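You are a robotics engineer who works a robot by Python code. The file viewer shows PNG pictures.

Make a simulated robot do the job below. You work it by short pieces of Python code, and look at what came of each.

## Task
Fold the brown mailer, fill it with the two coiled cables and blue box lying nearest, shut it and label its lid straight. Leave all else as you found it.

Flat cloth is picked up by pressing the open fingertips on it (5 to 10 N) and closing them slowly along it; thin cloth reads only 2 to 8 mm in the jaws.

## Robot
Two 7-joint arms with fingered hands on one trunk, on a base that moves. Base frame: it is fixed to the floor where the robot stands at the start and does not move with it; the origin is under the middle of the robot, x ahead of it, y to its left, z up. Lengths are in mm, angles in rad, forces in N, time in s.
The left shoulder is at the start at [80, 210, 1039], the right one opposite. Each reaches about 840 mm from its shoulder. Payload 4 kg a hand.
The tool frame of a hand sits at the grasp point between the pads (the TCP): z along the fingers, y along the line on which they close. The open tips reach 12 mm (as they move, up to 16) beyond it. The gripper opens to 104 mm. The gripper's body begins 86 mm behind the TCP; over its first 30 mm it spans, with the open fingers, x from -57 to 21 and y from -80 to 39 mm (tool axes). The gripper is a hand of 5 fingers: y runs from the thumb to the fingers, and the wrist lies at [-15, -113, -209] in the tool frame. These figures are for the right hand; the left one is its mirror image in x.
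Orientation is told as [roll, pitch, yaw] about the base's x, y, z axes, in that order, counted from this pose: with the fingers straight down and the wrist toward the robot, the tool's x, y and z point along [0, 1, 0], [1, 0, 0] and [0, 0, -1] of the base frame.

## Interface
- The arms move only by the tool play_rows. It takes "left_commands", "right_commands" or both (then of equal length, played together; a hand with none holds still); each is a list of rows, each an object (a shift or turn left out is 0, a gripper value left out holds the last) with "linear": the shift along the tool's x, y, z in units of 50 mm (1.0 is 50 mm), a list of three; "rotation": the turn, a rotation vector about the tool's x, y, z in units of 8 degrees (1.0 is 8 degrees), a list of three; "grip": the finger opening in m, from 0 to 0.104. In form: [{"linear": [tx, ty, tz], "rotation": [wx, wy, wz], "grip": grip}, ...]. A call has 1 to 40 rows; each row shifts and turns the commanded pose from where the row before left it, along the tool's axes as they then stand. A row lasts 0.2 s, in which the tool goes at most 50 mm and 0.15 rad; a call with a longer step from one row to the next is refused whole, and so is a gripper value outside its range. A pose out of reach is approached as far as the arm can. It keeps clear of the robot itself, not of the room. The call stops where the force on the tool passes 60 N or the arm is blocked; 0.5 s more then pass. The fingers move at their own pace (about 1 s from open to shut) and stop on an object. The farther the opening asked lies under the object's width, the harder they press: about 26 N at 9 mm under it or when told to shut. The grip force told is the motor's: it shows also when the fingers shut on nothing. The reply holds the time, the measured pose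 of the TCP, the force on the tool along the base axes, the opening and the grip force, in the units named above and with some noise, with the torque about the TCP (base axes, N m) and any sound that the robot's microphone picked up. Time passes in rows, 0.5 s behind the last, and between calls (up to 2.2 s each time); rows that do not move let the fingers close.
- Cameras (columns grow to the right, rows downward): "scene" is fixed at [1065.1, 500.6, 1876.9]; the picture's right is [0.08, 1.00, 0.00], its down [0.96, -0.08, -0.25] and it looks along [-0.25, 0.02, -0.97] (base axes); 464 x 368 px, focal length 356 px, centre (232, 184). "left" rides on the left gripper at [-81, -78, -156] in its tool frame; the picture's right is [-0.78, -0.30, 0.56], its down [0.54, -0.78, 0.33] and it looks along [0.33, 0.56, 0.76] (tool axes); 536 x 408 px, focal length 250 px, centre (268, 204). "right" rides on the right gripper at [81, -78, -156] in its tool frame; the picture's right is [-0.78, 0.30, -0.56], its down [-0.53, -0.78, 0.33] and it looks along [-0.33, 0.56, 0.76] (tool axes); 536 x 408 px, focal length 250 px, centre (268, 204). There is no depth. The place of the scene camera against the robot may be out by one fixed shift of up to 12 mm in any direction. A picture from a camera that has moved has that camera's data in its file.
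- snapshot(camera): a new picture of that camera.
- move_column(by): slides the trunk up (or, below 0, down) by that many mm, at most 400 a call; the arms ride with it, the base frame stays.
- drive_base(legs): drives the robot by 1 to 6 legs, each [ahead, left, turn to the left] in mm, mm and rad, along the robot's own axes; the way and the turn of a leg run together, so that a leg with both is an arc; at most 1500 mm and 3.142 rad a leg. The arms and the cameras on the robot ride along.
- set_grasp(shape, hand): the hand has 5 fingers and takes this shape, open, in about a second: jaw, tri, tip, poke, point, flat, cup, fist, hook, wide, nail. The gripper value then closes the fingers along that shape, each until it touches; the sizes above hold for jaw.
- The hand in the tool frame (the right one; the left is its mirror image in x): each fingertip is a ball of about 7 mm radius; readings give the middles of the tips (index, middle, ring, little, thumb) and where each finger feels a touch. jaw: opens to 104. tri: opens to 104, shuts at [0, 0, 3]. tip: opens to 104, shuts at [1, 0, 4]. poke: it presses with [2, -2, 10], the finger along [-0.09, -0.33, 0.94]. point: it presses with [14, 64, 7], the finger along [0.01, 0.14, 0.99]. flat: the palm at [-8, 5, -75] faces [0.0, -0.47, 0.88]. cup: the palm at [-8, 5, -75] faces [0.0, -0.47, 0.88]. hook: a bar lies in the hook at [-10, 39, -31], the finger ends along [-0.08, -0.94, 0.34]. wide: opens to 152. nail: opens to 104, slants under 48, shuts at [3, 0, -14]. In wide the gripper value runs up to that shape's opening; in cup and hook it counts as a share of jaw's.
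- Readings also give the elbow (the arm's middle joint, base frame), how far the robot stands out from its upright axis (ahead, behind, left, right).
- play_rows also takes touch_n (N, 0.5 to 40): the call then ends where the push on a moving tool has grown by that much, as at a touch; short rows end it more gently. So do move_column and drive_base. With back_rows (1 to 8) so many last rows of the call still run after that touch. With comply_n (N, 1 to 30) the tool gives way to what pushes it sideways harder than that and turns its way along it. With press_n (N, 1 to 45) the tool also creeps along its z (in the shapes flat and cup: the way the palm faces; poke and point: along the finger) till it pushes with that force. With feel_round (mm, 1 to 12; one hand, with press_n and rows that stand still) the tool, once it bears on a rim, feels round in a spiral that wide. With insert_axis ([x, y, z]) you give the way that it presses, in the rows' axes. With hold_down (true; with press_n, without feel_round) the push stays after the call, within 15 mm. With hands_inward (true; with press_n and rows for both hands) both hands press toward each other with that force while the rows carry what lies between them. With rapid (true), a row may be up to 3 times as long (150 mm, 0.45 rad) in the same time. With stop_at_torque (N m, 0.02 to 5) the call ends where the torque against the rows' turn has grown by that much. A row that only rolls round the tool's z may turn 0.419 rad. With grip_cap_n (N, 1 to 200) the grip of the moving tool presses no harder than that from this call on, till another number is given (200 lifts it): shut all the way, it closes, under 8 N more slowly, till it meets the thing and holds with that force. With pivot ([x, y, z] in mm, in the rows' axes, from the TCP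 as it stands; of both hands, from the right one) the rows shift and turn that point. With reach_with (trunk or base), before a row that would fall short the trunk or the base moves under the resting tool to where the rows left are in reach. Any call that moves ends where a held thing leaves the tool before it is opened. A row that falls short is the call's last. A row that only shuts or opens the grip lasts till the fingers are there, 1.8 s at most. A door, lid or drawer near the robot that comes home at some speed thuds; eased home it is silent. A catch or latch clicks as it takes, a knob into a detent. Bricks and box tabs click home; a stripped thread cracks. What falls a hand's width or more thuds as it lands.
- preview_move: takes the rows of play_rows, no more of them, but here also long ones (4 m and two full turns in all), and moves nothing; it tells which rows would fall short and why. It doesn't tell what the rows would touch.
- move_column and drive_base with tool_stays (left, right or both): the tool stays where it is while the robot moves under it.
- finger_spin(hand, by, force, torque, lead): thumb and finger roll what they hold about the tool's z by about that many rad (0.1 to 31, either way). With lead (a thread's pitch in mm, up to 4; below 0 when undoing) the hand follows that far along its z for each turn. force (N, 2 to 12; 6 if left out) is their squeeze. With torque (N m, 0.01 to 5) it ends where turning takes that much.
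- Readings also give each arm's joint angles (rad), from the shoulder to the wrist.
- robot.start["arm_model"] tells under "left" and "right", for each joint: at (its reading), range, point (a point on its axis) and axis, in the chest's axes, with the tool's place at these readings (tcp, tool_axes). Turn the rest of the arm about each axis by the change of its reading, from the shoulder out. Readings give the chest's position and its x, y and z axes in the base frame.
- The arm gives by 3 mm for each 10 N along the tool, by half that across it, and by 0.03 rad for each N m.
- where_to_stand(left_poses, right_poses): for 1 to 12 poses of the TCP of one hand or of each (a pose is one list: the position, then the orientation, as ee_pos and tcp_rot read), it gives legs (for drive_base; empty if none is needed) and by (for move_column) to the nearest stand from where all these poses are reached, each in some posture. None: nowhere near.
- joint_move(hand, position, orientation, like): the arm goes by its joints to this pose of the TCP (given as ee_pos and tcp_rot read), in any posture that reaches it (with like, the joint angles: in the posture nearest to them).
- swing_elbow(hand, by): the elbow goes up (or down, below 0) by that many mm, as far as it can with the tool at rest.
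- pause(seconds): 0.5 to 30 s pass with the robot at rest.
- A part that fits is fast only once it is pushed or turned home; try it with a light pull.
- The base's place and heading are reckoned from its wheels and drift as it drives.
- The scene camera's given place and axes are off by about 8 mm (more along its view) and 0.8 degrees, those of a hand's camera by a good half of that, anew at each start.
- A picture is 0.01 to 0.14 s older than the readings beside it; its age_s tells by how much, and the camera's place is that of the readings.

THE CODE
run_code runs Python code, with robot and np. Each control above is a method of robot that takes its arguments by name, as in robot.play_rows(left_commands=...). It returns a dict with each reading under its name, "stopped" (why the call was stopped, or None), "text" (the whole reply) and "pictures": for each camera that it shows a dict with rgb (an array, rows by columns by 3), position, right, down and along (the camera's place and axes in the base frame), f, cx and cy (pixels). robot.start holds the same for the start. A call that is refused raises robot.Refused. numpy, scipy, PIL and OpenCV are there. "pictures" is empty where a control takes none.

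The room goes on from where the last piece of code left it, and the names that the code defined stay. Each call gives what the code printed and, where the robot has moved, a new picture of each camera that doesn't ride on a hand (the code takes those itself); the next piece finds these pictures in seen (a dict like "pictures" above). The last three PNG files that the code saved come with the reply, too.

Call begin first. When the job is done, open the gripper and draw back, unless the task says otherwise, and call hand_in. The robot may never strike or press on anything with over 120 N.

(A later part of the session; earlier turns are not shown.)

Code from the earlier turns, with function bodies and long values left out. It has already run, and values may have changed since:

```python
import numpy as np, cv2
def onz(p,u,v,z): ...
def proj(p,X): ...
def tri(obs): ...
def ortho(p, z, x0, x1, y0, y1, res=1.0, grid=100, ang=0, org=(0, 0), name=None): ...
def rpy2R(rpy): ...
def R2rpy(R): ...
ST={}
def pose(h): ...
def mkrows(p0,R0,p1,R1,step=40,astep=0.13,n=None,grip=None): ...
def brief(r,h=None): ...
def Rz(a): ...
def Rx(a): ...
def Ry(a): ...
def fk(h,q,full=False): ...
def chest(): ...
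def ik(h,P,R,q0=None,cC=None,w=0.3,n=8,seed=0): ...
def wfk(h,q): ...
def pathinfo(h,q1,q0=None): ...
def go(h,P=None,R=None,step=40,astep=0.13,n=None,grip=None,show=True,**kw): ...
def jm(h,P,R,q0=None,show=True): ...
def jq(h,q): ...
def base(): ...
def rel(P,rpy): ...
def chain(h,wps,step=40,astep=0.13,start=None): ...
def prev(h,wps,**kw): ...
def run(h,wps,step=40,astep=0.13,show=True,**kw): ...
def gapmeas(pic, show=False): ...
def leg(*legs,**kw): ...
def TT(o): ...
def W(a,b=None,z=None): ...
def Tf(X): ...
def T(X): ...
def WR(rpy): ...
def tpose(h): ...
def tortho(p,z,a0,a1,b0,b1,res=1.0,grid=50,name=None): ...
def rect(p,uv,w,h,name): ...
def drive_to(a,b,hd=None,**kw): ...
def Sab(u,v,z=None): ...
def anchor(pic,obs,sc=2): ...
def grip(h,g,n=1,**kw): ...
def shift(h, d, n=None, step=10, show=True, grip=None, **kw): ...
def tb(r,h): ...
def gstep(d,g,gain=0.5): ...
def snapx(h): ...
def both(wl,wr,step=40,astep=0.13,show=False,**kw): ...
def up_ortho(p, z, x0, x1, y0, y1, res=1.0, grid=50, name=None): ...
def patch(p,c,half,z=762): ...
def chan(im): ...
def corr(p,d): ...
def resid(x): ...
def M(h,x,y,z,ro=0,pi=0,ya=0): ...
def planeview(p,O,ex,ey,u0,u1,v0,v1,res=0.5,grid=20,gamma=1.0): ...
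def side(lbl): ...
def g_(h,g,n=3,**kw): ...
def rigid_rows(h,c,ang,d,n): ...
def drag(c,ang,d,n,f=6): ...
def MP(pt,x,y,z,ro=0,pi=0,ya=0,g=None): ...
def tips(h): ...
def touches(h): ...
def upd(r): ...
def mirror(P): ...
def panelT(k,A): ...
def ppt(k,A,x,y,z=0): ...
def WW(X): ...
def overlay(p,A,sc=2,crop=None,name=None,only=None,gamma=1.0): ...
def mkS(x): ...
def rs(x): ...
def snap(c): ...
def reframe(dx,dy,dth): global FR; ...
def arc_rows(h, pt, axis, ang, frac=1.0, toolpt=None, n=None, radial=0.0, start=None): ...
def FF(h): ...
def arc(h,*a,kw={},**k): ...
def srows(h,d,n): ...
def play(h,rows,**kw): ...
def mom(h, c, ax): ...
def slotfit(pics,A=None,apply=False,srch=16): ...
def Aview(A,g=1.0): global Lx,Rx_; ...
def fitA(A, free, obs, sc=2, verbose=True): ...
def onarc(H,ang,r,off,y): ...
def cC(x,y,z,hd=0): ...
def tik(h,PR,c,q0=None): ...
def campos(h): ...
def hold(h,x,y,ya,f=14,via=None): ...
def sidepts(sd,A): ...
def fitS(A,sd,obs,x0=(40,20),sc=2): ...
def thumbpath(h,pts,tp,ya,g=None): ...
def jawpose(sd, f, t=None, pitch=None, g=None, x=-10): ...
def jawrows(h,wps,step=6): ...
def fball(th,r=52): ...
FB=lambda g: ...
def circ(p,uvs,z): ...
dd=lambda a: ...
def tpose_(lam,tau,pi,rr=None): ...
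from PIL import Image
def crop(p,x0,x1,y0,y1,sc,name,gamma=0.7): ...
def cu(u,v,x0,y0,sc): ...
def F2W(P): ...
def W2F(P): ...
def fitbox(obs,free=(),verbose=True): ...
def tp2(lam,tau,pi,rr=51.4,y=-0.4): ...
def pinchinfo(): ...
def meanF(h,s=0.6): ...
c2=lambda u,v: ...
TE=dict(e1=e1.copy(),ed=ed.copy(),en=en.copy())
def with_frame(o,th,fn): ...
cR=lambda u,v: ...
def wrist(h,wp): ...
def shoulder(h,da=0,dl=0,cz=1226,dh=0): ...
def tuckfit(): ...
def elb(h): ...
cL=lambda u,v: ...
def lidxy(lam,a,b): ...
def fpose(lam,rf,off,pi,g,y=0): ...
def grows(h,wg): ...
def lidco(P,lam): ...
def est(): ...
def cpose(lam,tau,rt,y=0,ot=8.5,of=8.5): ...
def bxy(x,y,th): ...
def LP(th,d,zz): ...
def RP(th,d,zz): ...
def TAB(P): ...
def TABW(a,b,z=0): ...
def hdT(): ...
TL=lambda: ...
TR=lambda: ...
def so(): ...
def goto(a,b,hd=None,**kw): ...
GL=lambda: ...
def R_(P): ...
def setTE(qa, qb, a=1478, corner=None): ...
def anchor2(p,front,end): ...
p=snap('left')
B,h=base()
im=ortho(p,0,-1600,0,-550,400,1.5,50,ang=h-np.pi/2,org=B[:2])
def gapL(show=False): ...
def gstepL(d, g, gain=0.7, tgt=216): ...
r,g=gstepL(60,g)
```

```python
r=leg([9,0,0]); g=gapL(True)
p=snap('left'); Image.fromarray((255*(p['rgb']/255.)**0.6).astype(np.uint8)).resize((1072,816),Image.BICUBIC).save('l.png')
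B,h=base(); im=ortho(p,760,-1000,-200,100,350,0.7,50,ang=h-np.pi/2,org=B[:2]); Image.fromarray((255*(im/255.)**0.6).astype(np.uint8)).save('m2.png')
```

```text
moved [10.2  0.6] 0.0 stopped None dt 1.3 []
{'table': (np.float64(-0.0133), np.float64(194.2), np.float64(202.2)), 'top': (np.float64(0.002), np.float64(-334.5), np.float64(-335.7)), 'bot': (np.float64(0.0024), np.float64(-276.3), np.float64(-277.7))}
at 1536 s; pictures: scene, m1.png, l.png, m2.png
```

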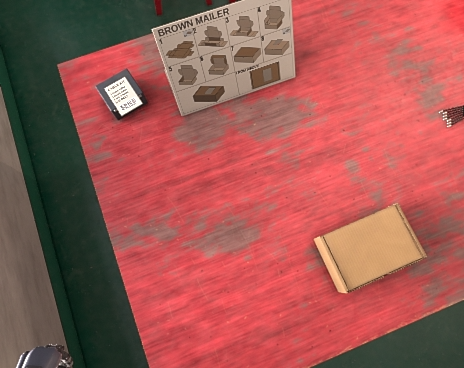

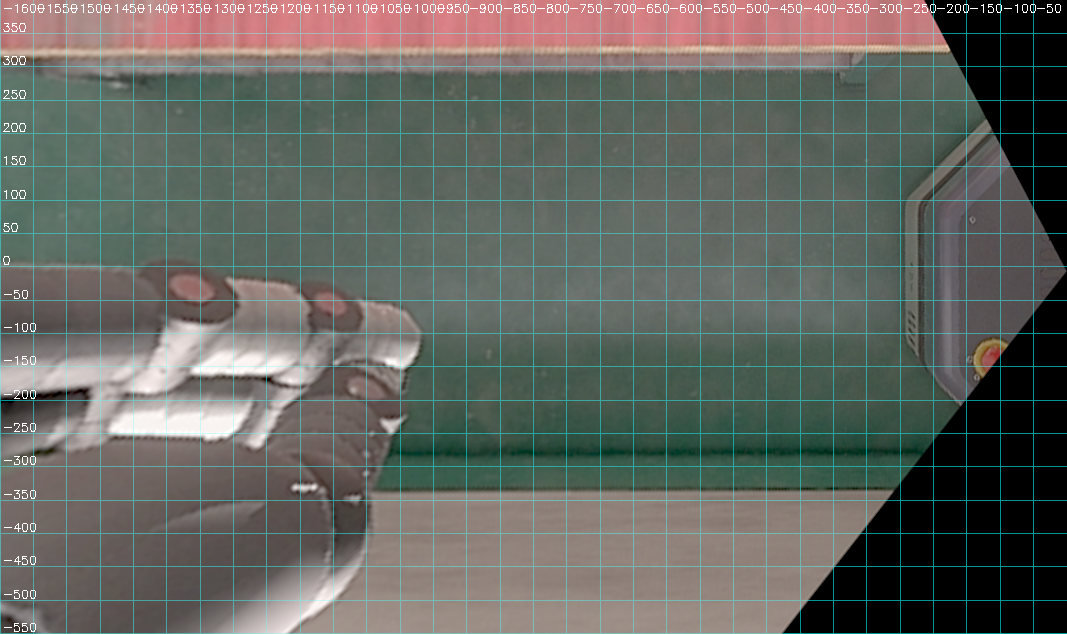

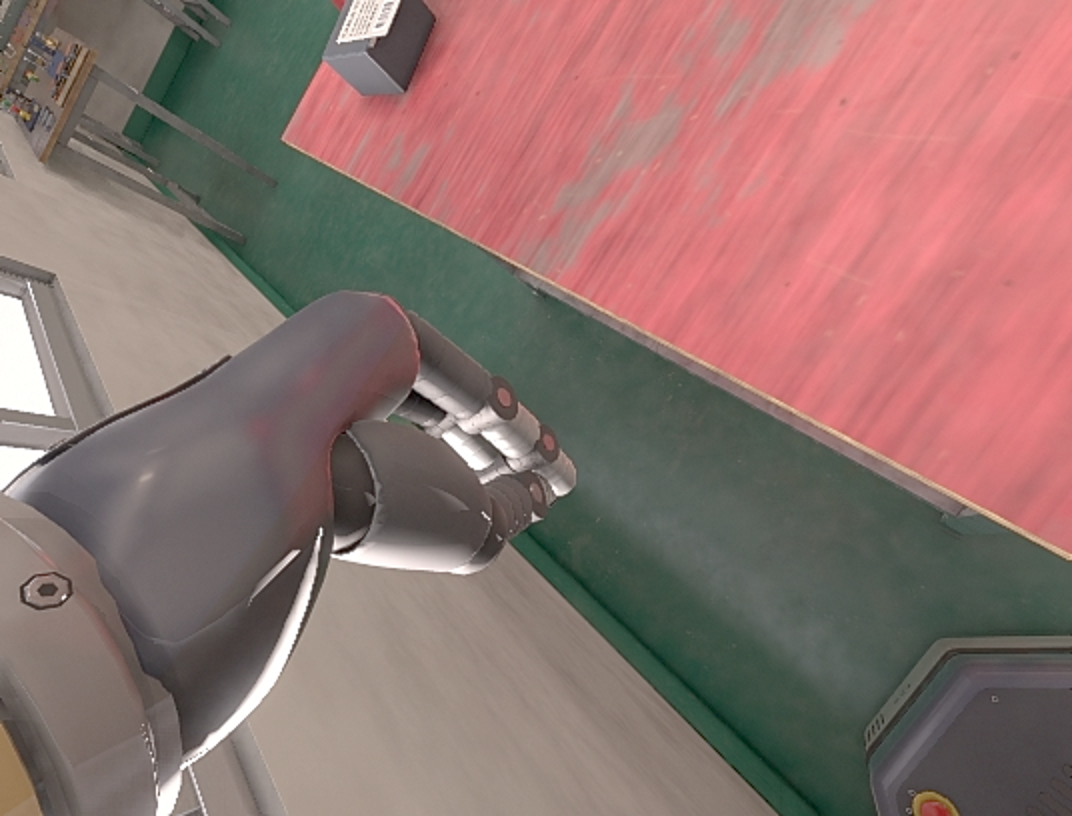

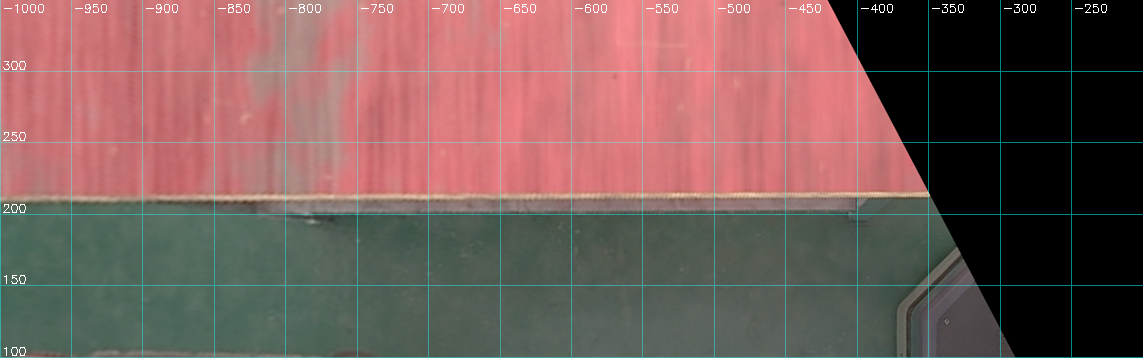

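```python
def gstepL(d,g,gain=0.6):
    sl=0.5*(g['top'][0]+g['bot'][0])
    off=(np.polyval(g['top'],-600)+600*sl+335.0)/1.12
    off=np.clip(off,-8,8)
    r=leg([gain*off-sl*d,d,0.5*sl if abs(sl)>0.005 else 0])
    return r,gapL()
for i in range(4):
    r,g=gstepL(80,g)
    if r['stopped'] or abs(np.polyval(g['top'],-600)+336)>9 or abs(g['top'][0])>0.02: print('check'); break
print(TAB(base()[0]),hdT())
```

```text
moved [-0.7 82.3] 0.003 stopped None dt 1.7 []
{'table': (np.float64(-0.0145), np.float64(193.3), np.float64(202.0)), 'top': (np.float64(0.0009), np.float64(-335.6), np.float64(-336.1)), 'bot': (np.float64(0.001), np.float64(-277.3), np.float64(-277.9))}
moved [ 0.3 80.1] 0.002 stopped None dt 1.7 []
{'table': (np.float64(-0.0146), np.float64(194.1), np.float64(202.8)), 'top': (np.float64(0.0028), np.float64(-334.4), np.float64(-336.1)), 'bot': (np.float64(0.0011), np.float64(-276.9), np.float64(-277.6))}
moved [-2.9 86.7] 0.01 stopped None dt 1.7 []
{'table': (np.float64(-0.0249), np.float64(196.8), np.float64(211.8)), 'top': (np.float64(-0.0068), np.float64(-330.8), np.float64(-326.7)), 'bot': (np.float64(-0.0106), np.float64(-274.7), np.float64(-268.4))}
check
[1478.71100508 -366.59982709    0.        ] 0.020564177921210458
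at 1541 s; pictures: scene
```

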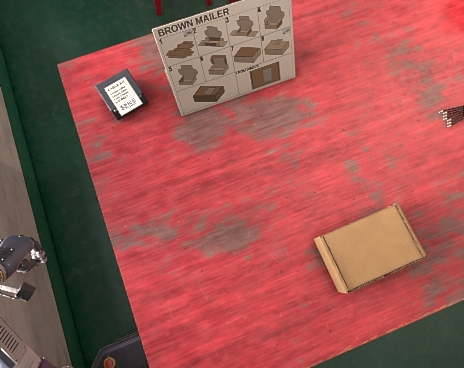

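```python
def offs(g):
    sl=0.5*(g['top'][0]+g['bot'][0]); return (np.polyval(g['top'],-600)+600*sl+335.0)/1.12, sl
for i in range(6):
    r,g=gstepL(70,g)
    o_,s_=offs(g); print('  off %.1f sl %.4f'%(o_,s_),TAB(base()[0]).round(0))
    if r['stopped'] or abs(o_)>7 or abs(s_)>0.02: print('check'); break
```

```text
moved [ 6.2 67.4] -0.007 stopped None dt 1.6 []
{'table': (np.float64(-0.0116), np.float64(196.3), np.float64(203.3)), 'top': (np.float64(-0.0009), np.float64(-337.7), np.float64(-337.2)), 'bot': (np.float64(0.0007), np.float64(-277.7), np.float64(-278.1))}
  off -2.0 sl -0.0001 [1411. -362.    0.]
moved [ 2.6 75.1] -0.006 stopped None dt 1.7 []
{'table': (np.float64(-0.0049), np.float64(192.1), np.float64(195.0)), 'top': (np.float64(0.0076), np.float64(-343.3), np.float64(-347.8)), 'bot': (np.float64(0.0071), np.float64(-284.9), np.float64(-289.2))}
  off -7.5 sl 0.0073 [1336. -360.    0.]
check
at 1545 s; pictures: scene
```

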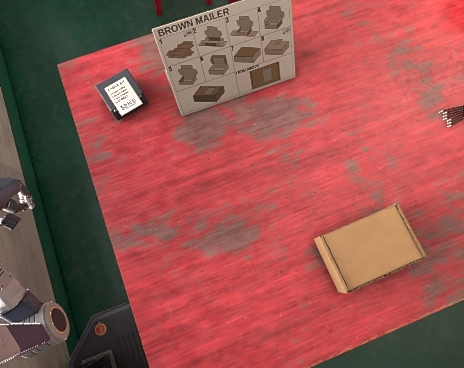

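```python
for i in range(8):
    r,g=gstepL(70,g,gain=0.7)
    o_,s_=offs(g); print('  off %.1f sl %.4f'%(o_,s_),TAB(base()[0]).round(0))
    if r['stopped'] or abs(o_)>8 or abs(s_)>0.02: print('check'); break
```

```text
moved [-12.3  66.7] 0.005 stopped None dt 1.6 []
{'table': (np.float64(-0.0193), np.float64(194.4), np.float64(205.9)), 'top': (np.float64(0.0053), np.float64(-327.7), np.float64(-330.9)), 'bot': (np.float64(0.0051), np.float64(-269.9), np.float64(-272.9))}
  off 6.4 sl 0.0052 [1269. -373.    0.]
moved [ 2.4 73.4] 0.004 stopped None dt 1.6 []
{'table': (np.float64(-0.0234), np.float64(194.1), np.float64(208.2)), 'top': (np.float64(-0.0031), np.float64(-333.5), np.float64(-331.6)), 'bot': (np.float64(0.0001), np.float64(-273.0), np.float64(-273.1))}
  off 2.2 sl -0.0015 [1196. -372.    0.]
moved [ 0.8 66.9] -0.001 stopped None dt 1.7 []
{'table': (np.float64(-0.0233), np.float64(193.4), np.float64(207.4)), 'top': (np.float64(0.0027), np.float64(-332.7), np.float64(-334.3)), 'bot': (np.float64(0.0004), np.float64(-275.9), np.float64(-276.2))}
  off 1.4 sl 0.0015 [1129. -372.    0.]
moved [ 0.6 71. ] -0.001 stopped None dt 1.6 []
{'table': (np.float64(-0.0269), np.float64(190.8), np.float64(207.0)), 'top': (np.float64(0.0049), np.float64(-332.5), np.float64(-335.4)), 'bot': (np.float64(0.0013), np.float64(-276.4), np.float64(-277.2))}
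  off 1.3 sl 0.0031 [1058. -372.    0.]
moved [ 3.  76.8] 0.004 stopped None dt 1.7 []
{'table': (np.float64(-0.0327), np.float64(187.5), np.float64(207.1)), 'top': (np.float64(0.0002), np.float64(-335.8), np.float64(-335.9)), 'bot': (np.float64(-0.0012), np.float64(-278.5), np.float64(-277.7))}
  off -1.1 sl -0.0005 [ 981. -370.    0.]
moved [ 0.1 68.5] -0.001 stopped None dt 1.6 []
{'table': (np.float64(-0.0394), np.float64(183.7), np.float64(207.4)), 'top': (np.float64(0.0043), np.float64(-336.7), np.float64(-339.3)), 'bot': (np.float64(0.0016), np.float64(-280.2), np.float64(-281.1))}
  off -2.3 sl 0.0030 [ 913. -372.    0.]
moved [-3.3 67.8] 0.01 stopped None dt 1.6 []
{'table': (np.float64(-0.0739), np.float64(175.6), np.float64(219.9)), 'top': (np.float64(-0.0077), np.float64(-334.1), np.float64(-329.4)), 'bot': (np.float64(-0.0103), np.float64(-277.6), np.float64(-271.4))}
  off 0.2 sl -0.0090 [ 845. -376.    0.]
moved [-1.  73.2] -0.004 stopped None dt 1.7 []
{'table': (np.float64(-0.0167), np.float64(206.9), np.float64(216.9)), 'top': (np.float64(-0.0006), np.float64(-329.6), np.float64(-329.2)), 'bot': (np.float64(-0.003), np.float64(-272.7), np.float64(-270.9))}
  off 4.2 sl -0.0018 [ 772. -379.    0.]
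at 1558 s; pictures: scene
```

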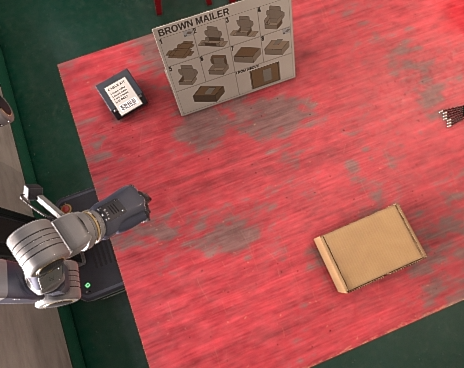

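```python
r=leg([3,0,0]); 
r=upd(robot.move_column(by=-100)); print(r['stopped'],so())
g_('right',0.06,n=4)
V1=rel([400,40,1000],[0,-0.45,1.0])
prev('right',[V1])
r=run('right',[V1],step=30)
pv1=snap('right'); Image.fromarray(pv1['rgb']).resize((1072,816),Image.BICUBIC).save('r.png')
```

```text
moved [ 6.4 -1.6] 0.0 stopped None dt 1.2 []
None ['stands out: [432.0, 270.0, 589.0, 302.0]', 'chest position: [945.2, -64.0, 1237.0]']
6 every row is in reach
right pos [720.1, 266.0, 998.4] rot [0.003, -0.451, 3.068] F [-0.4, 0.5, 0.0] w 59.5 gf 0.1
   q [0.161, 0.14, -0.532, 2.117, 0.628, -1.264, -0.468] elbow [264.6 830.4 936.9]
at 1565 s; pictures: scene, r.png
```

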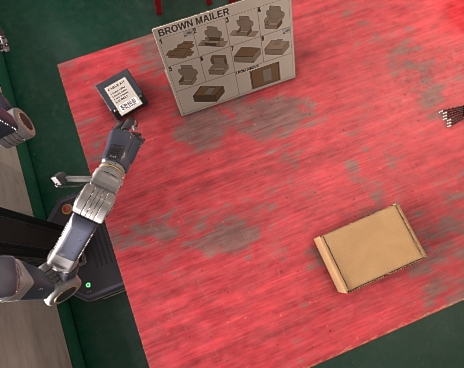

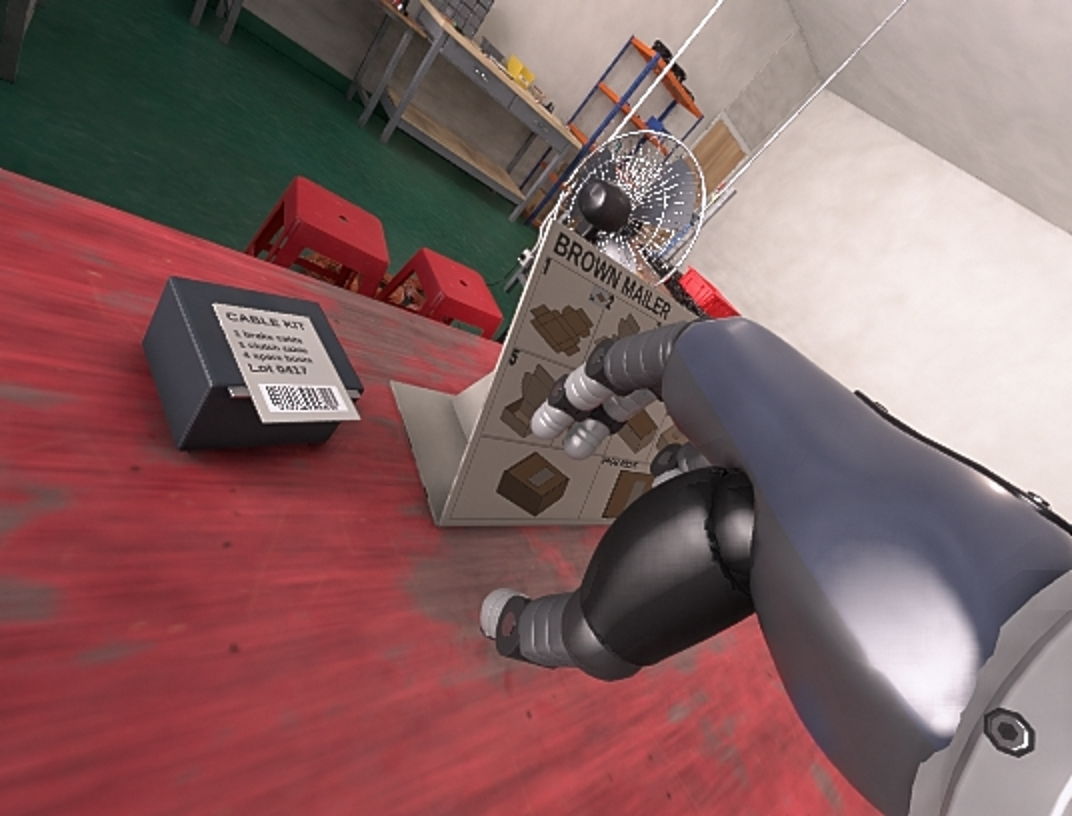

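```python
crop(pv1,60,200,125,235,8,'r1.png',gamma=0.8)
for uv in [(213,303),(304,311),(360,420),(262,422)]:
    print(R_(onz(pv1,uv[0]/2,uv[1]/2,842)).round(1))
V2=rel([440,120,900],[0,-0.95,1.45])
prev('right',[V2])
r=run('right',[V2],step=25,touch_n=8)
pv2=snap('right'); Image.fromarray(pv2['rgb']).resize((1072,816),Image.BICUBIC).save('r.png')
print(R_(ST['right_elbow']))
```

```text
[350.9 314.3 842. ]
[420.4 337.4 842. ]
[445.9 220.4 842. ]
[373.8 205.3 842. ]
6 every row is in reach
right pos [629.1, 265.9, 902.6] rot [0.004, -0.946, -2.77] F [0.0, -0.7, 0.3] w 59.5 gf 0.0
   q [0.08, 0.29, -0.475, 1.211, 1.778, -1.093, -1.693] elbow [262.6 788.2 944.9]
[ 144.12501181 -225.2869969   944.9       ]
at 1571 s; pictures: scene, r1.png, r.png
```

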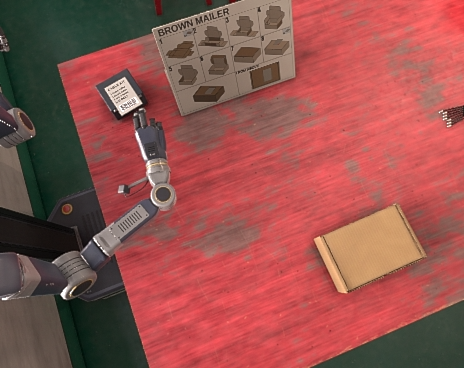

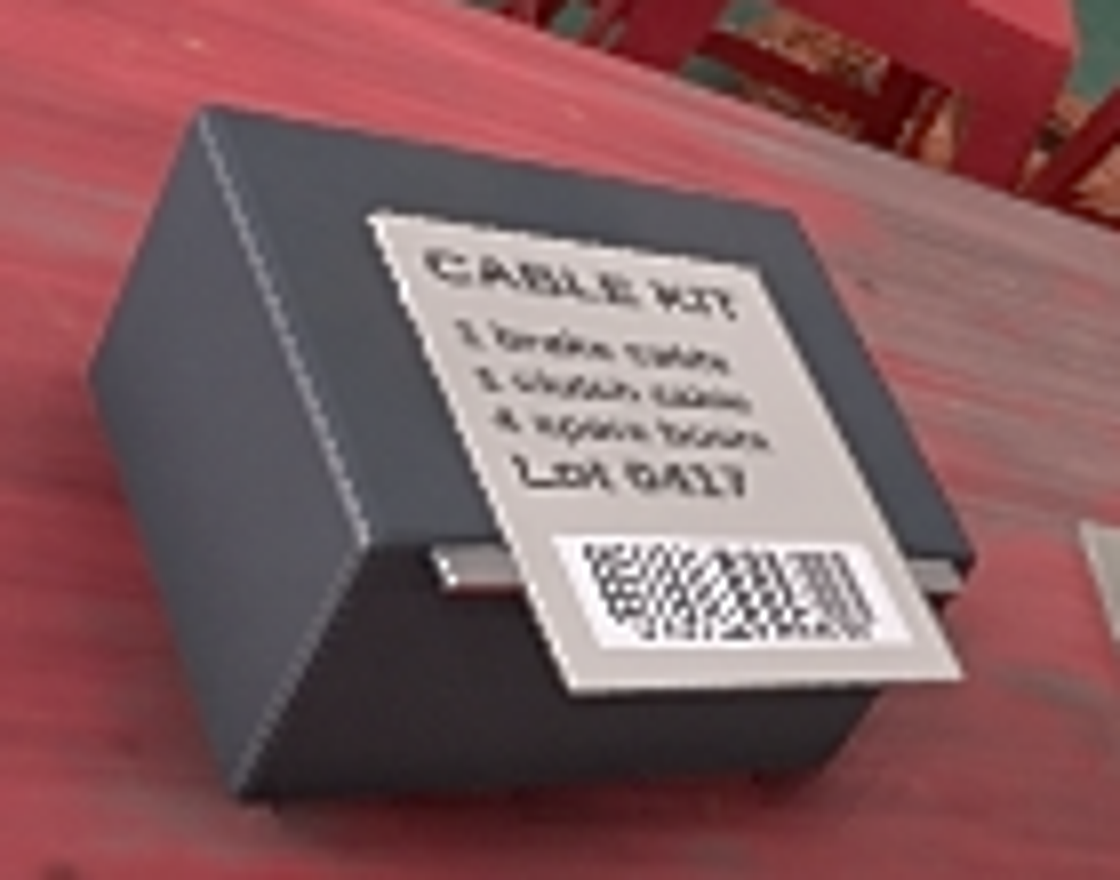

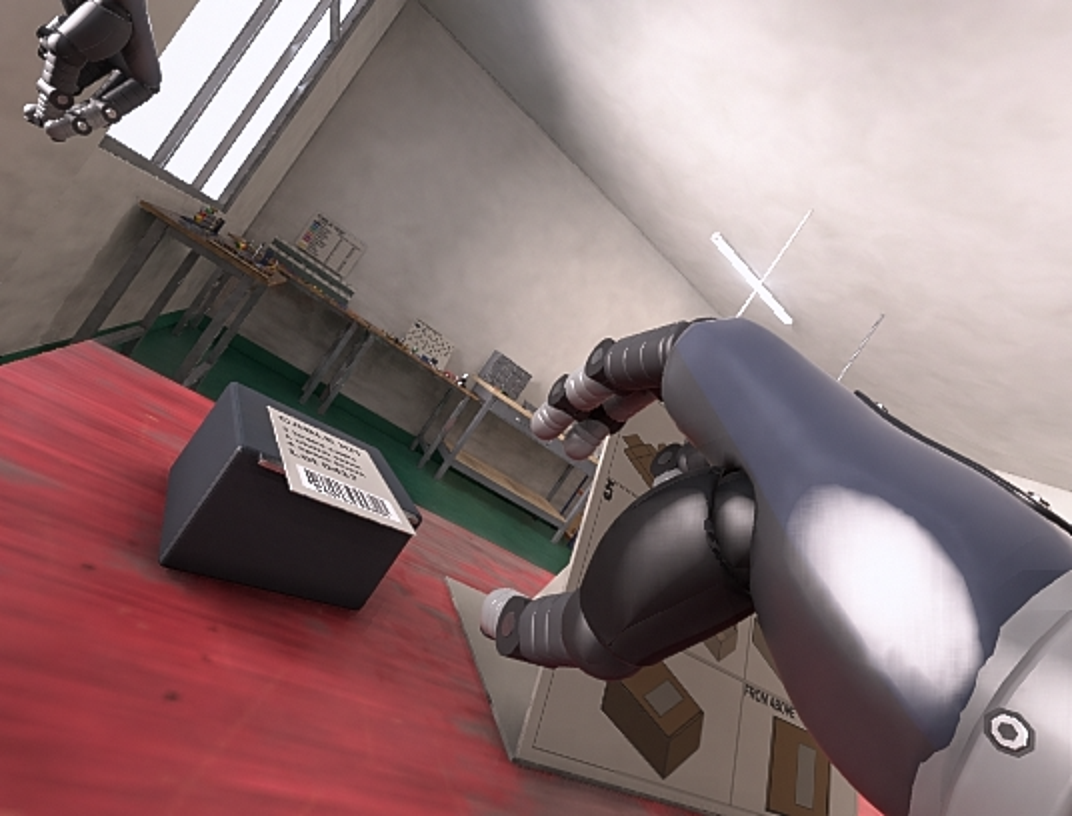

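```python
crop(pv2,75,215,185,310,8,'r2.png',gamma=0.8)
```

```text
at 1571 s; pictures: r2.png
```

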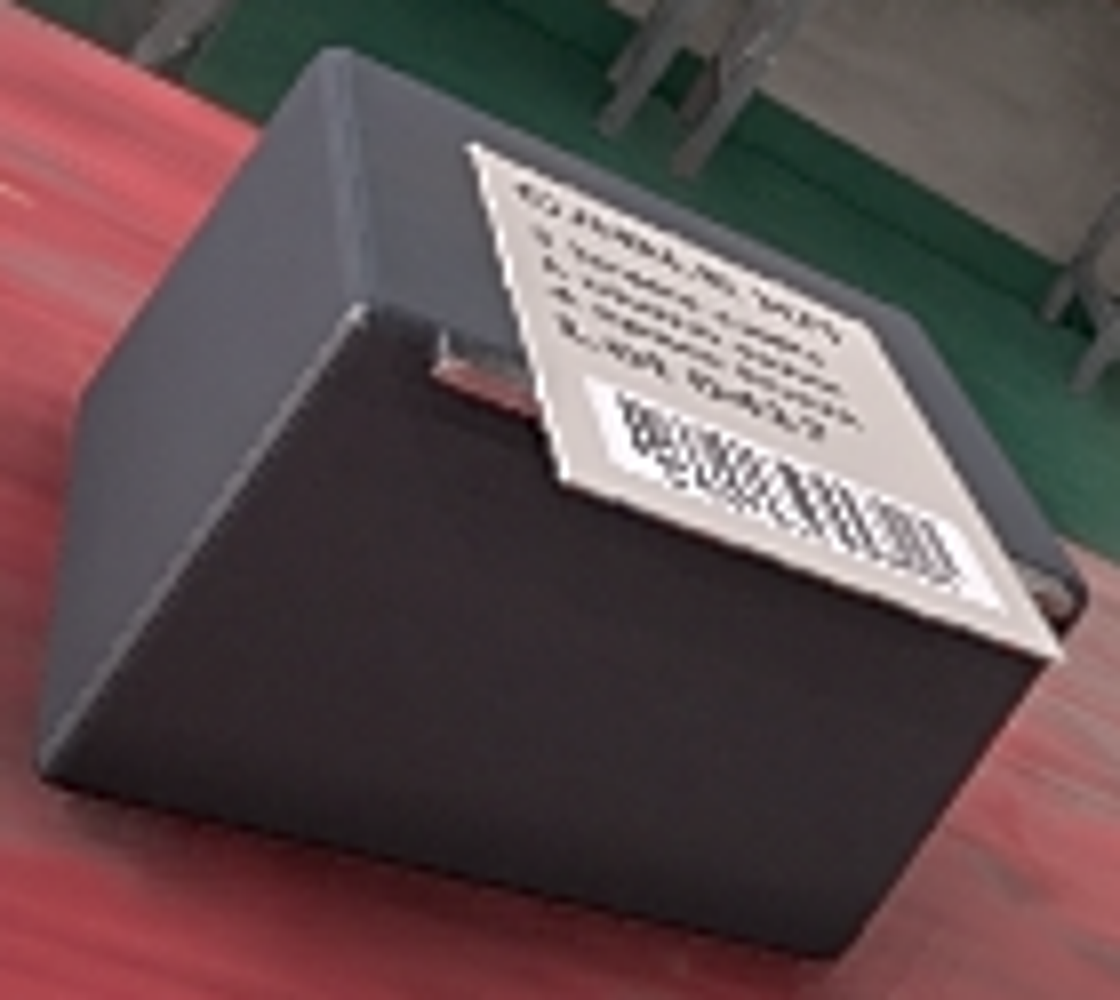

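```python
c1=lambda u,v:cu(u,v,60,125,8); c2_=lambda u,v:cu(u,v,75,185,8)
pts={'TL':((367,213),(468,143)),'TR':((757,267),(864,320)),'BR':((964,680),(1064,658)),'BL':((568,695),(562,484)),'barL':((443,582),(436,368)),'dtopFL':((368,545),(368,312)),'dbotFL':((238,800),(42,778)),'dbotFR':((812,775),(842,962)),'dtopBL':((203,105),(340,45)),'dtopBR':((793,212),(905,308))}
LB={}
for k,(a,b) in pts.items():
    X,e=tri([(pv1,*c1(*a)),(pv2,*c2_(*b))]); LB[k]=X; print(k,R_(X).round(1),np.round(e,1))
for a,b in [('TL','TR'),('BL','BR'),('TL','BL'),('TR','BR')]: print(a,b,np.linalg.norm(LB[a]-LB[b]).round(1))
ax=((LB['TL']+LB['TR'])-(LB['BL']+LB['BR'])); ax/=np.linalg.norm(ax); print(Rz(-base()[1])@ax)
mB=(LB['BL']+LB['BR'])/2
for k in LB: print(k,((LB[k]-mB)@ax).round(1))
```

```text
TL [352.8 323.4 834.5] [0. 0.]
TR [427.  339.4 836. ] [0.8 0.8]
BR [451.1 226.7 835.5] [0.4 0.4]
BL [377.8 211.5 833.6] [0.3 0.3]
barL [361.1 235.1 831.1] [0. 0.]
dtopFL [350.7 240.6 831.5] [0.6 0.6]
dbotFL [351.3 241.7 759.9] [0. 0.]
dbotFR [461.6 260.1 763.1] [1.8 1.8]
dtopBL [328.3 344.1 833.1] [0.6 0.6]
dtopBR [438.4 363.5 836.1] [1.2 1.2]
TL TR 75.9
BL BR 74.9
TL BL 114.7
TR BR 115.2
[-0.21318121  0.9769934   0.00613795]
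TL 115.1
TR 114.9
BR -0.3
BL 0.3
barL 27.0
dtopFL 34.6
dbotFL 35.1
dbotFR 29.6
dtopBL 140.5
dtopBR 136.0
at 1571 s; pictures: none, as the robot has not moved
```

```python
axr=Rz(-base()[1])@ax; yawL=np.arctan2(axr[1],axr[0]); mBr=R_(mB); axh=np.array([np.cos(yawL),np.sin(yawL),0])
def LPose(d,dz=0,pi=-1.08,dy=0):
    P=mBr+axh*d+np.array([-axh[1],axh[0],0])*dy; P[2]=834.6+dz
    p,R=rel(P,[0,pi,yawL]); return (p-R@np.array([0,0,3.5]),R)
g_('right',0.04,n=3)
prev('right',[LPose(-45,25),LPose(-30,0),LPose(14,0),LPose(14,40),LPose(-30,100)])
r=run('right',[LPose(-45,25)],step=15,touch_n=6,show=False)
r=run('right',[LPose(-28,0)],step=6,touch_n=5)
print(R_(ST['right_elbow']), R_(wrist('right',pose('right'))))
pv3=snap('right'); Image.fromarray(pv3['rgb']).resize((1072,816),Image.BICUBIC).save('r.png')
for k in ('TL','TR','BR','BL'): print(k,np.round(np.array(proj(pv3,LB[k]))*2,1))
```

```text
9 right hand would fall short: row 6 (row 6: joint 4 at its end (1 is at the shoulder); short by 10.0 mm and 0.0 rad; another posture of the arm reaches the last pose; with reach_with the robot looks for a place from which the rows are in reach)
right pos [578.0, 217.4, 836.2] rot [0.011, -1.072, -2.434] F [-0.3, -0.2, -0.7] w 39.7 gf 0.1
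   q [-0.358, 0.778, -0.417, 0.131, 2.183, -1.51, -2.262] elbow [ 337.3  666.7 1008.4]
[ 265.6634748  -150.76235657 1008.4       ] [489.07253093 -40.51938284 836.86214892]
TL [410.5 419.2]
TR [509.3 477.4]
BR [581.5 528.6]
BL [439.9 447.3]
at 1577 s; pictures: scene, r.png
```

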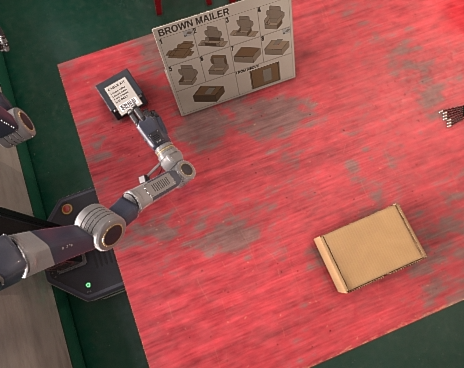

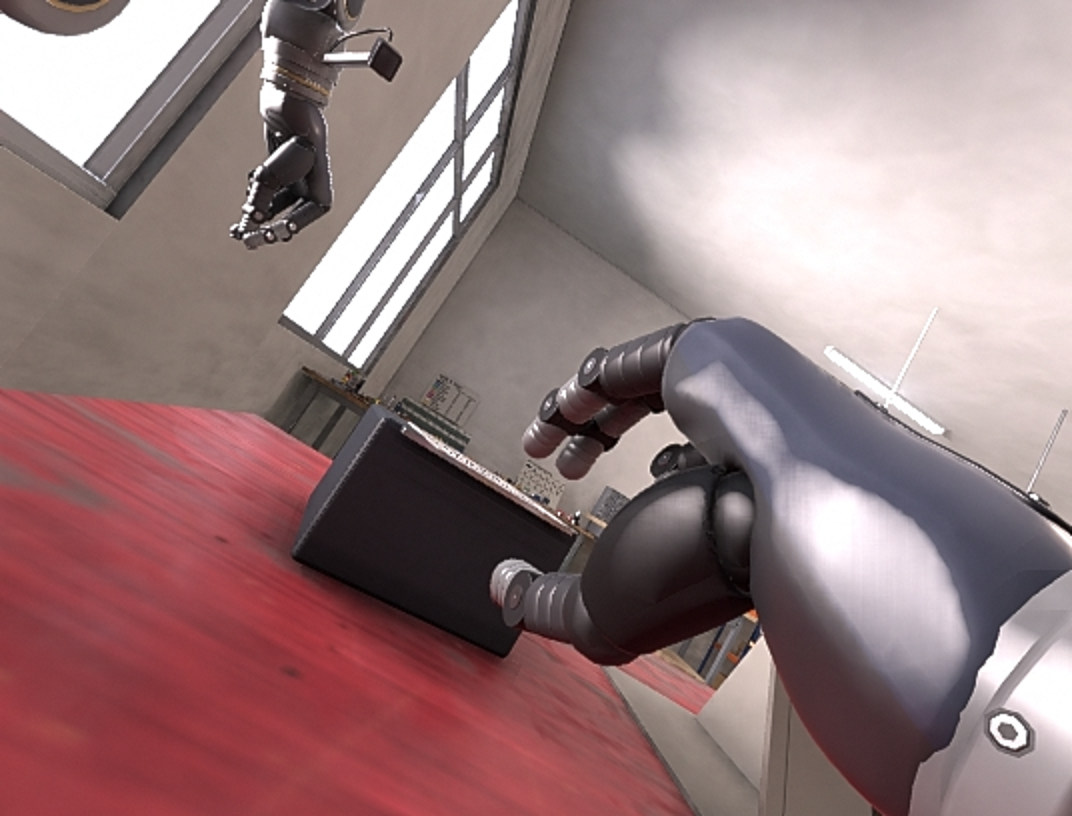

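```python
r=upd(robot.move_column(by=-80,tool_stays='both')); print(r['stopped'],so(),ST['right_joint angles'],R_(ST['right_elbow']),R_(ST['left_elbow']))
prev('right',[LPose(14,-0.5),LPose(14,40),LPose(-30,100)])
r=run('right',[LPose(-10,-0.5),LPose(13,-0.5)],step=4,touch_n=4)
def tipsL(h='right'):
    p,R=pose(h); T=np.array([R_(p+R@np.array(t)) for t in ST[h+'_fingertips']])
    return np.array([[(t-mBr)@axh,(t-mBr)@np.array([-axh[1],axh[0],0]),t[2]] for t in T]).round(1)
print(tipsL())
pv4=snap('right'); crop(pv4,130,360,150,350,5,'r.png',gamma=0.7)
```

```text
None ['stands out: [545.0, 270.0, 590.0, 285.0]', 'chest position: [943.7, -64.0, 1183.9]'] [-0.213, 0.639, -0.501, 0.592, 2.131, -1.37, -1.997] [ 243.59745321 -186.68993221  932.1       ] [ 95.02343634 278.44129821 891.7       ]
6 every row is in reach
right pos [546.8, 191.3, 835.2] rot [-0.002, -1.085, -2.436] F [0.5, -0.8, -0.5] w 39.7 gf 0.0
   q [-0.342, 0.668, -0.452, 0.518, 2.18, -1.304, -2.065] elbow [328.9 689.1 938.3]
[[ 24.9   7.2 857.2]
 [ 24.8 -10.2 857.3]
 [-44.5 -26.3 855.2]
 [-50.2 -37.  856.9]
 [ -2.2  -1.5 807.5]]
at 1581 s; pictures: scene, r.png
```

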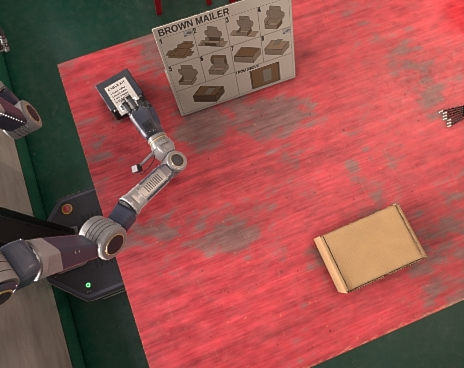

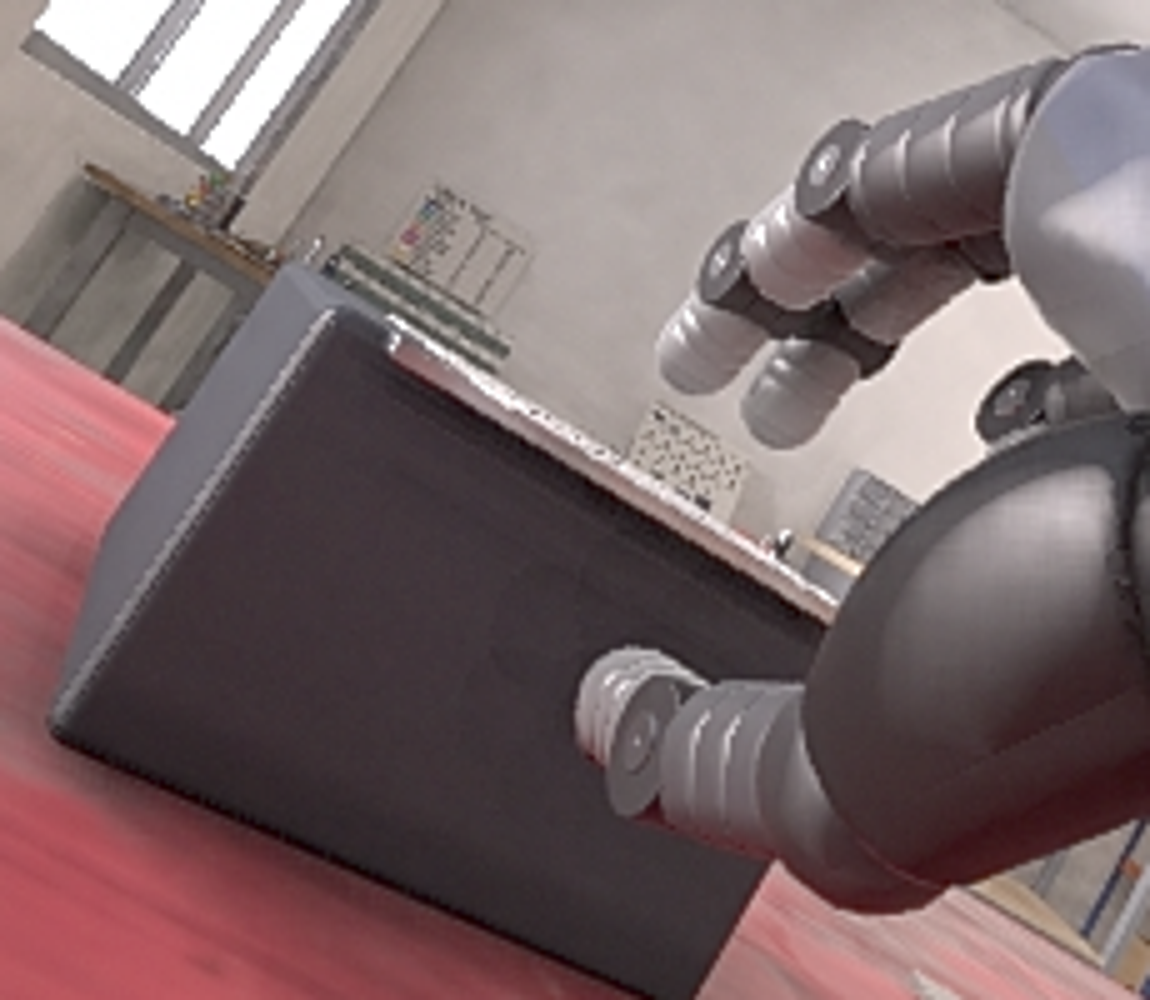

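```python
r=run('right',[LPose(17.5,0.5)],step=2,touch_n=4,show=False)
print(tipsL())
rows=[{'grip':g_v} for g_v in (0.03,0.022,0.014,0.008,0.0,0.0,0.0,0.0)]
r=play('right',rows,grip_cap_n=10)
print(tipsL(),ST['right_touch'],meanF('right'))
pv5=snap('right'); crop(pv5,130,360,150,350,5,'r.png',gamma=0.7)
```

```text
[[ 32.3  10.8 857.9]
 [ 32.3  -6.6 858.1]
 [-36.9 -23.  856.7]
 [-42.6 -33.7 858.4]
 [  4.9   1.7 808.5]]
right T [722.8 523.8 837.7] [-0.016 -1.084  0.229] F [0.4 0.3 1. ] w 7.7 gf 9.9 touch [[7.9, 3.9, 5.4], [-6.5, 4.4, 9.0], None, None, [0.4, -3.2, -4.6]]
    tips [[726.7, 532.7, 843.3], [720.4, 523.1, 832.2]] touches [[727.5, 532.9, 838.6], [734.0, 519.6, 837.4], None, None, [717.3, 523.0, 837.0]] other F [-0.1 -0.3  0.9]
[[ 22.1   9.9 843.3]
 [ 23.2  -7.  843.2]
 [-43.1 -22.8 862.4]
 [-47.7 -34.  864.4]
 [ 13.9   1.9 832.2]] [[7.9, 3.9, 5.4], [-6.5, 4.4, 9.0], None, None, [0.4, -3.2, -4.6]] [0.12 0.37 0.91]
at 1587 s; pictures: scene, r.png
```

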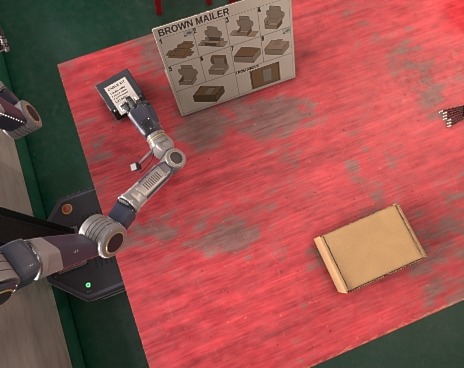

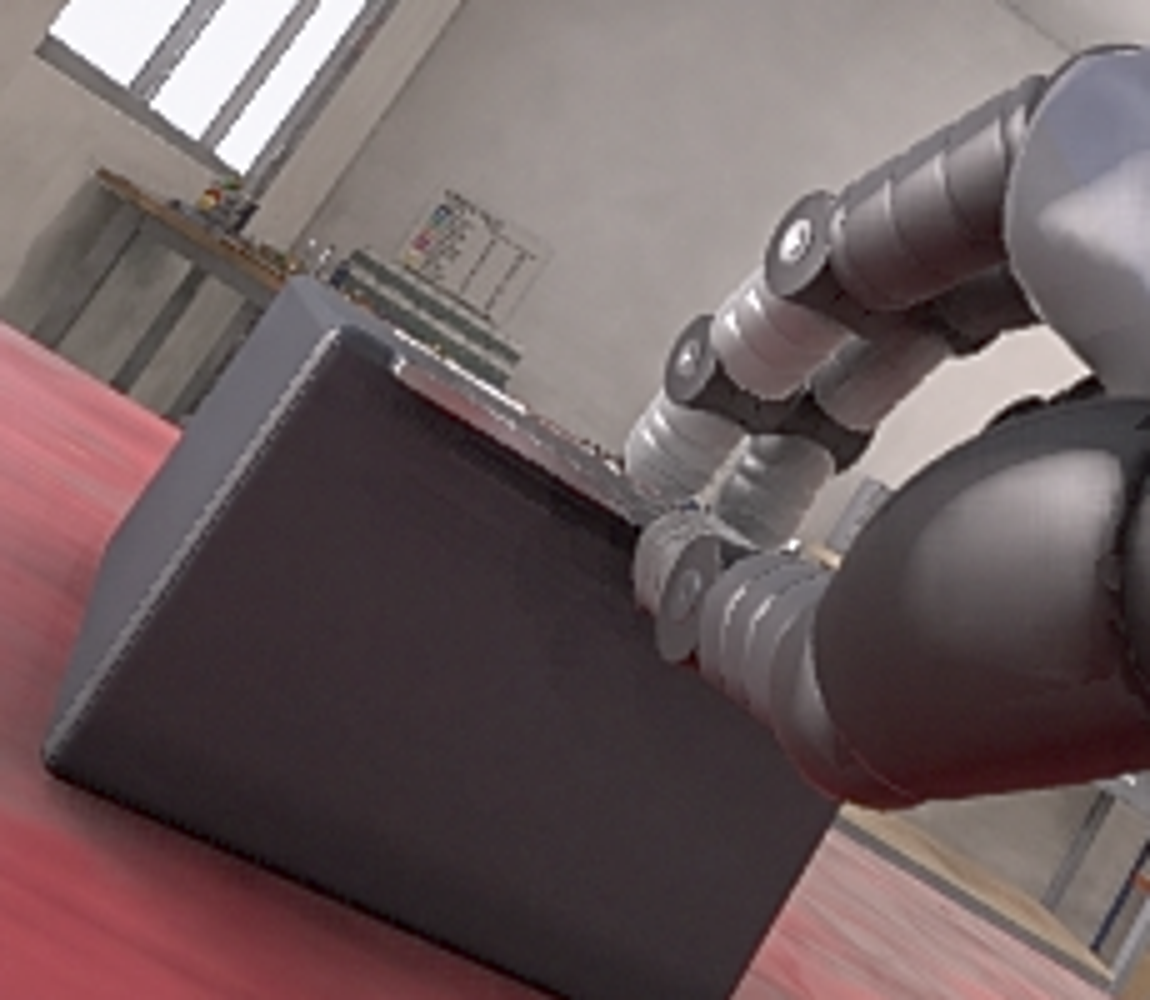

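```python
r=run('right',[LPose(17,8),LPose(15,18)],step=2,touch_n=5)
print(tipsL(),ST['right_touch'],meanF('right'))
pv5=snap('right'); crop(pv5,130,360,150,350,5,'r.png',gamma=0.7)
```

```text
right pos [545.4, 190.2, 854.2] rot [0.018, -1.082, -2.445] F [0.2, -0.2, 0.4] w 7.7 gf 10.1
right_touch [[7.5, 1.3, 4.3], [-9.0, 1.7, 4.0], None, None, [0.5, -0.4, -0.9]]
   q [-0.325, 0.658, -0.459, 0.604, 2.15, -1.276, -1.983] elbow [323.2 691.5 938.9]
[[ 16.1   6.  859.9]
 [ 15.8 -11.4 861.2]
 [-49.3 -27.6 880.1]
 [-53.6 -39.4 882.4]
 [  8.7  -1.1 848.1]] [[7.5, 1.3, 4.3], [-9.0, 1.7, 4.0], None, None, [0.5, -0.4, -0.9]] [0.1  0.42 0.17]
at 1590 s; pictures: scene, r.png
```

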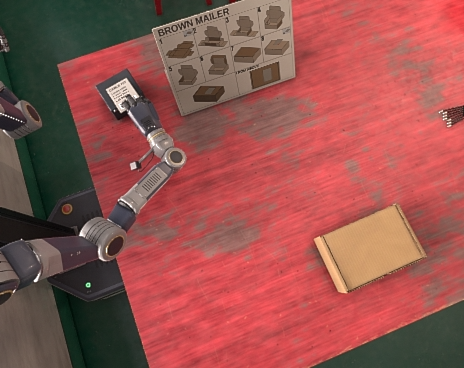

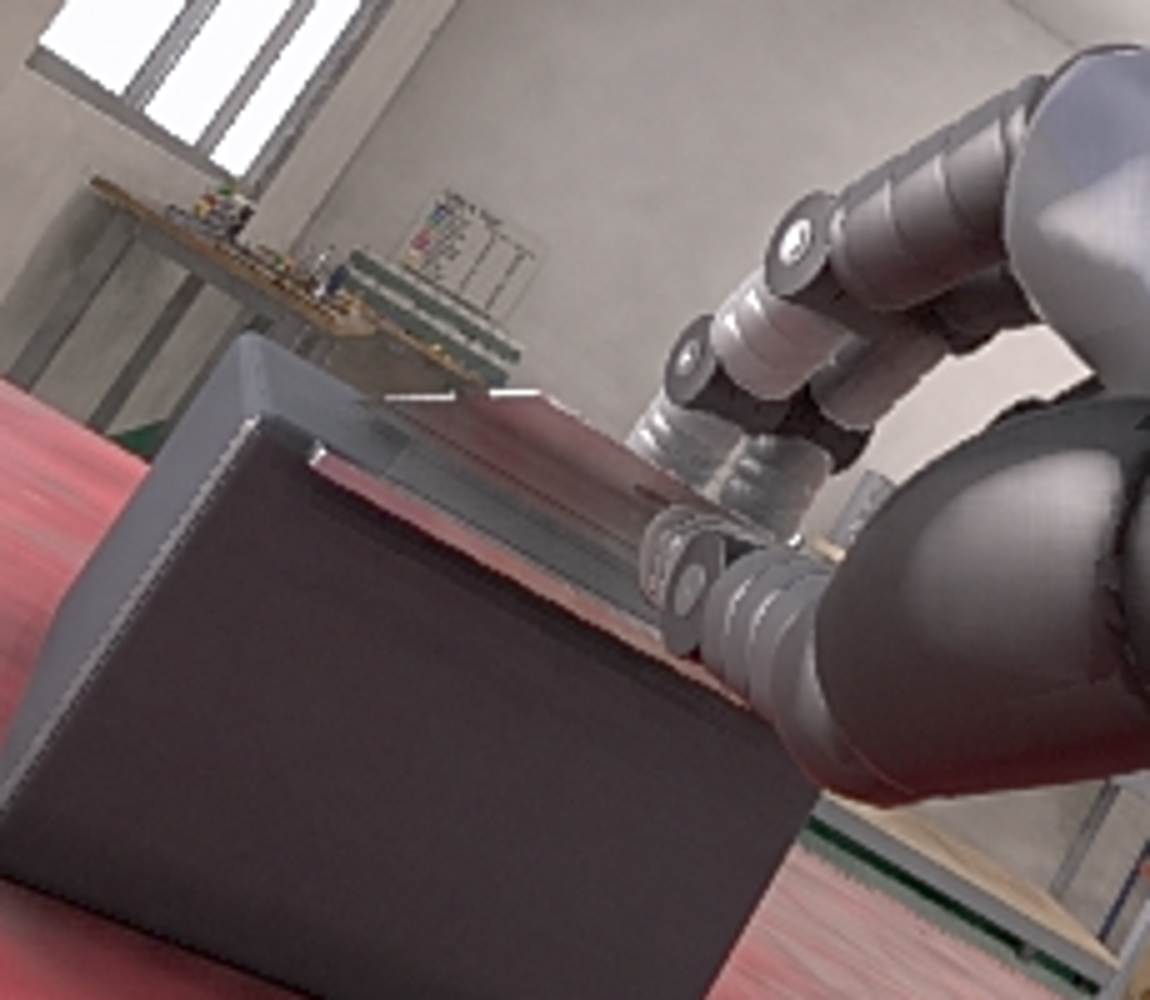

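```python
r=run('right',[LPose(17,40),LPose(22,70),LPose(15,110)],step=4,touch_n=5)
print(tipsL(),ST['right_touch'],meanF('right'))
pv5=snap('right'); crop(pv5,100,360,140,380,4,'r.png',gamma=0.7)
sc=snap('scene'); crop(sc,70,190,50,170,7,'s.png',gamma=0.9)
```

```text
right pos [545.0, 187.3, 946.0] rot [0.004, -1.076, -2.433] F [0.0, 0.4, -0.5] w 6.5 gf 9.7
right_touch [[7.3, 2.3, 1.7], [-8.7, 0.6, 1.7], None, None, [0.0, 0.9, 1.0]]
   q [-0.216, 0.634, -0.527, 0.995, 2.044, -1.143, -1.653] elbow [302.6 692.5 931.4]
[[ 1.840e+01  8.600e+00  9.513e+02]
 [ 1.770e+01 -8.600e+00  9.516e+02]
 [-4.700e+01 -2.550e+01  9.724e+02]
 [-5.120e+01 -3.730e+01  9.748e+02]
 [ 1.090e+01  8.000e-01  9.399e+02]] [[7.3, 2.3, 1.7], [-8.7, 0.6, 1.7], None, None, [0.0, 0.9, 1.0]] [-0.01 -0.3   0.19]
at 1596 s; pictures: scene, r.png, s.png
```

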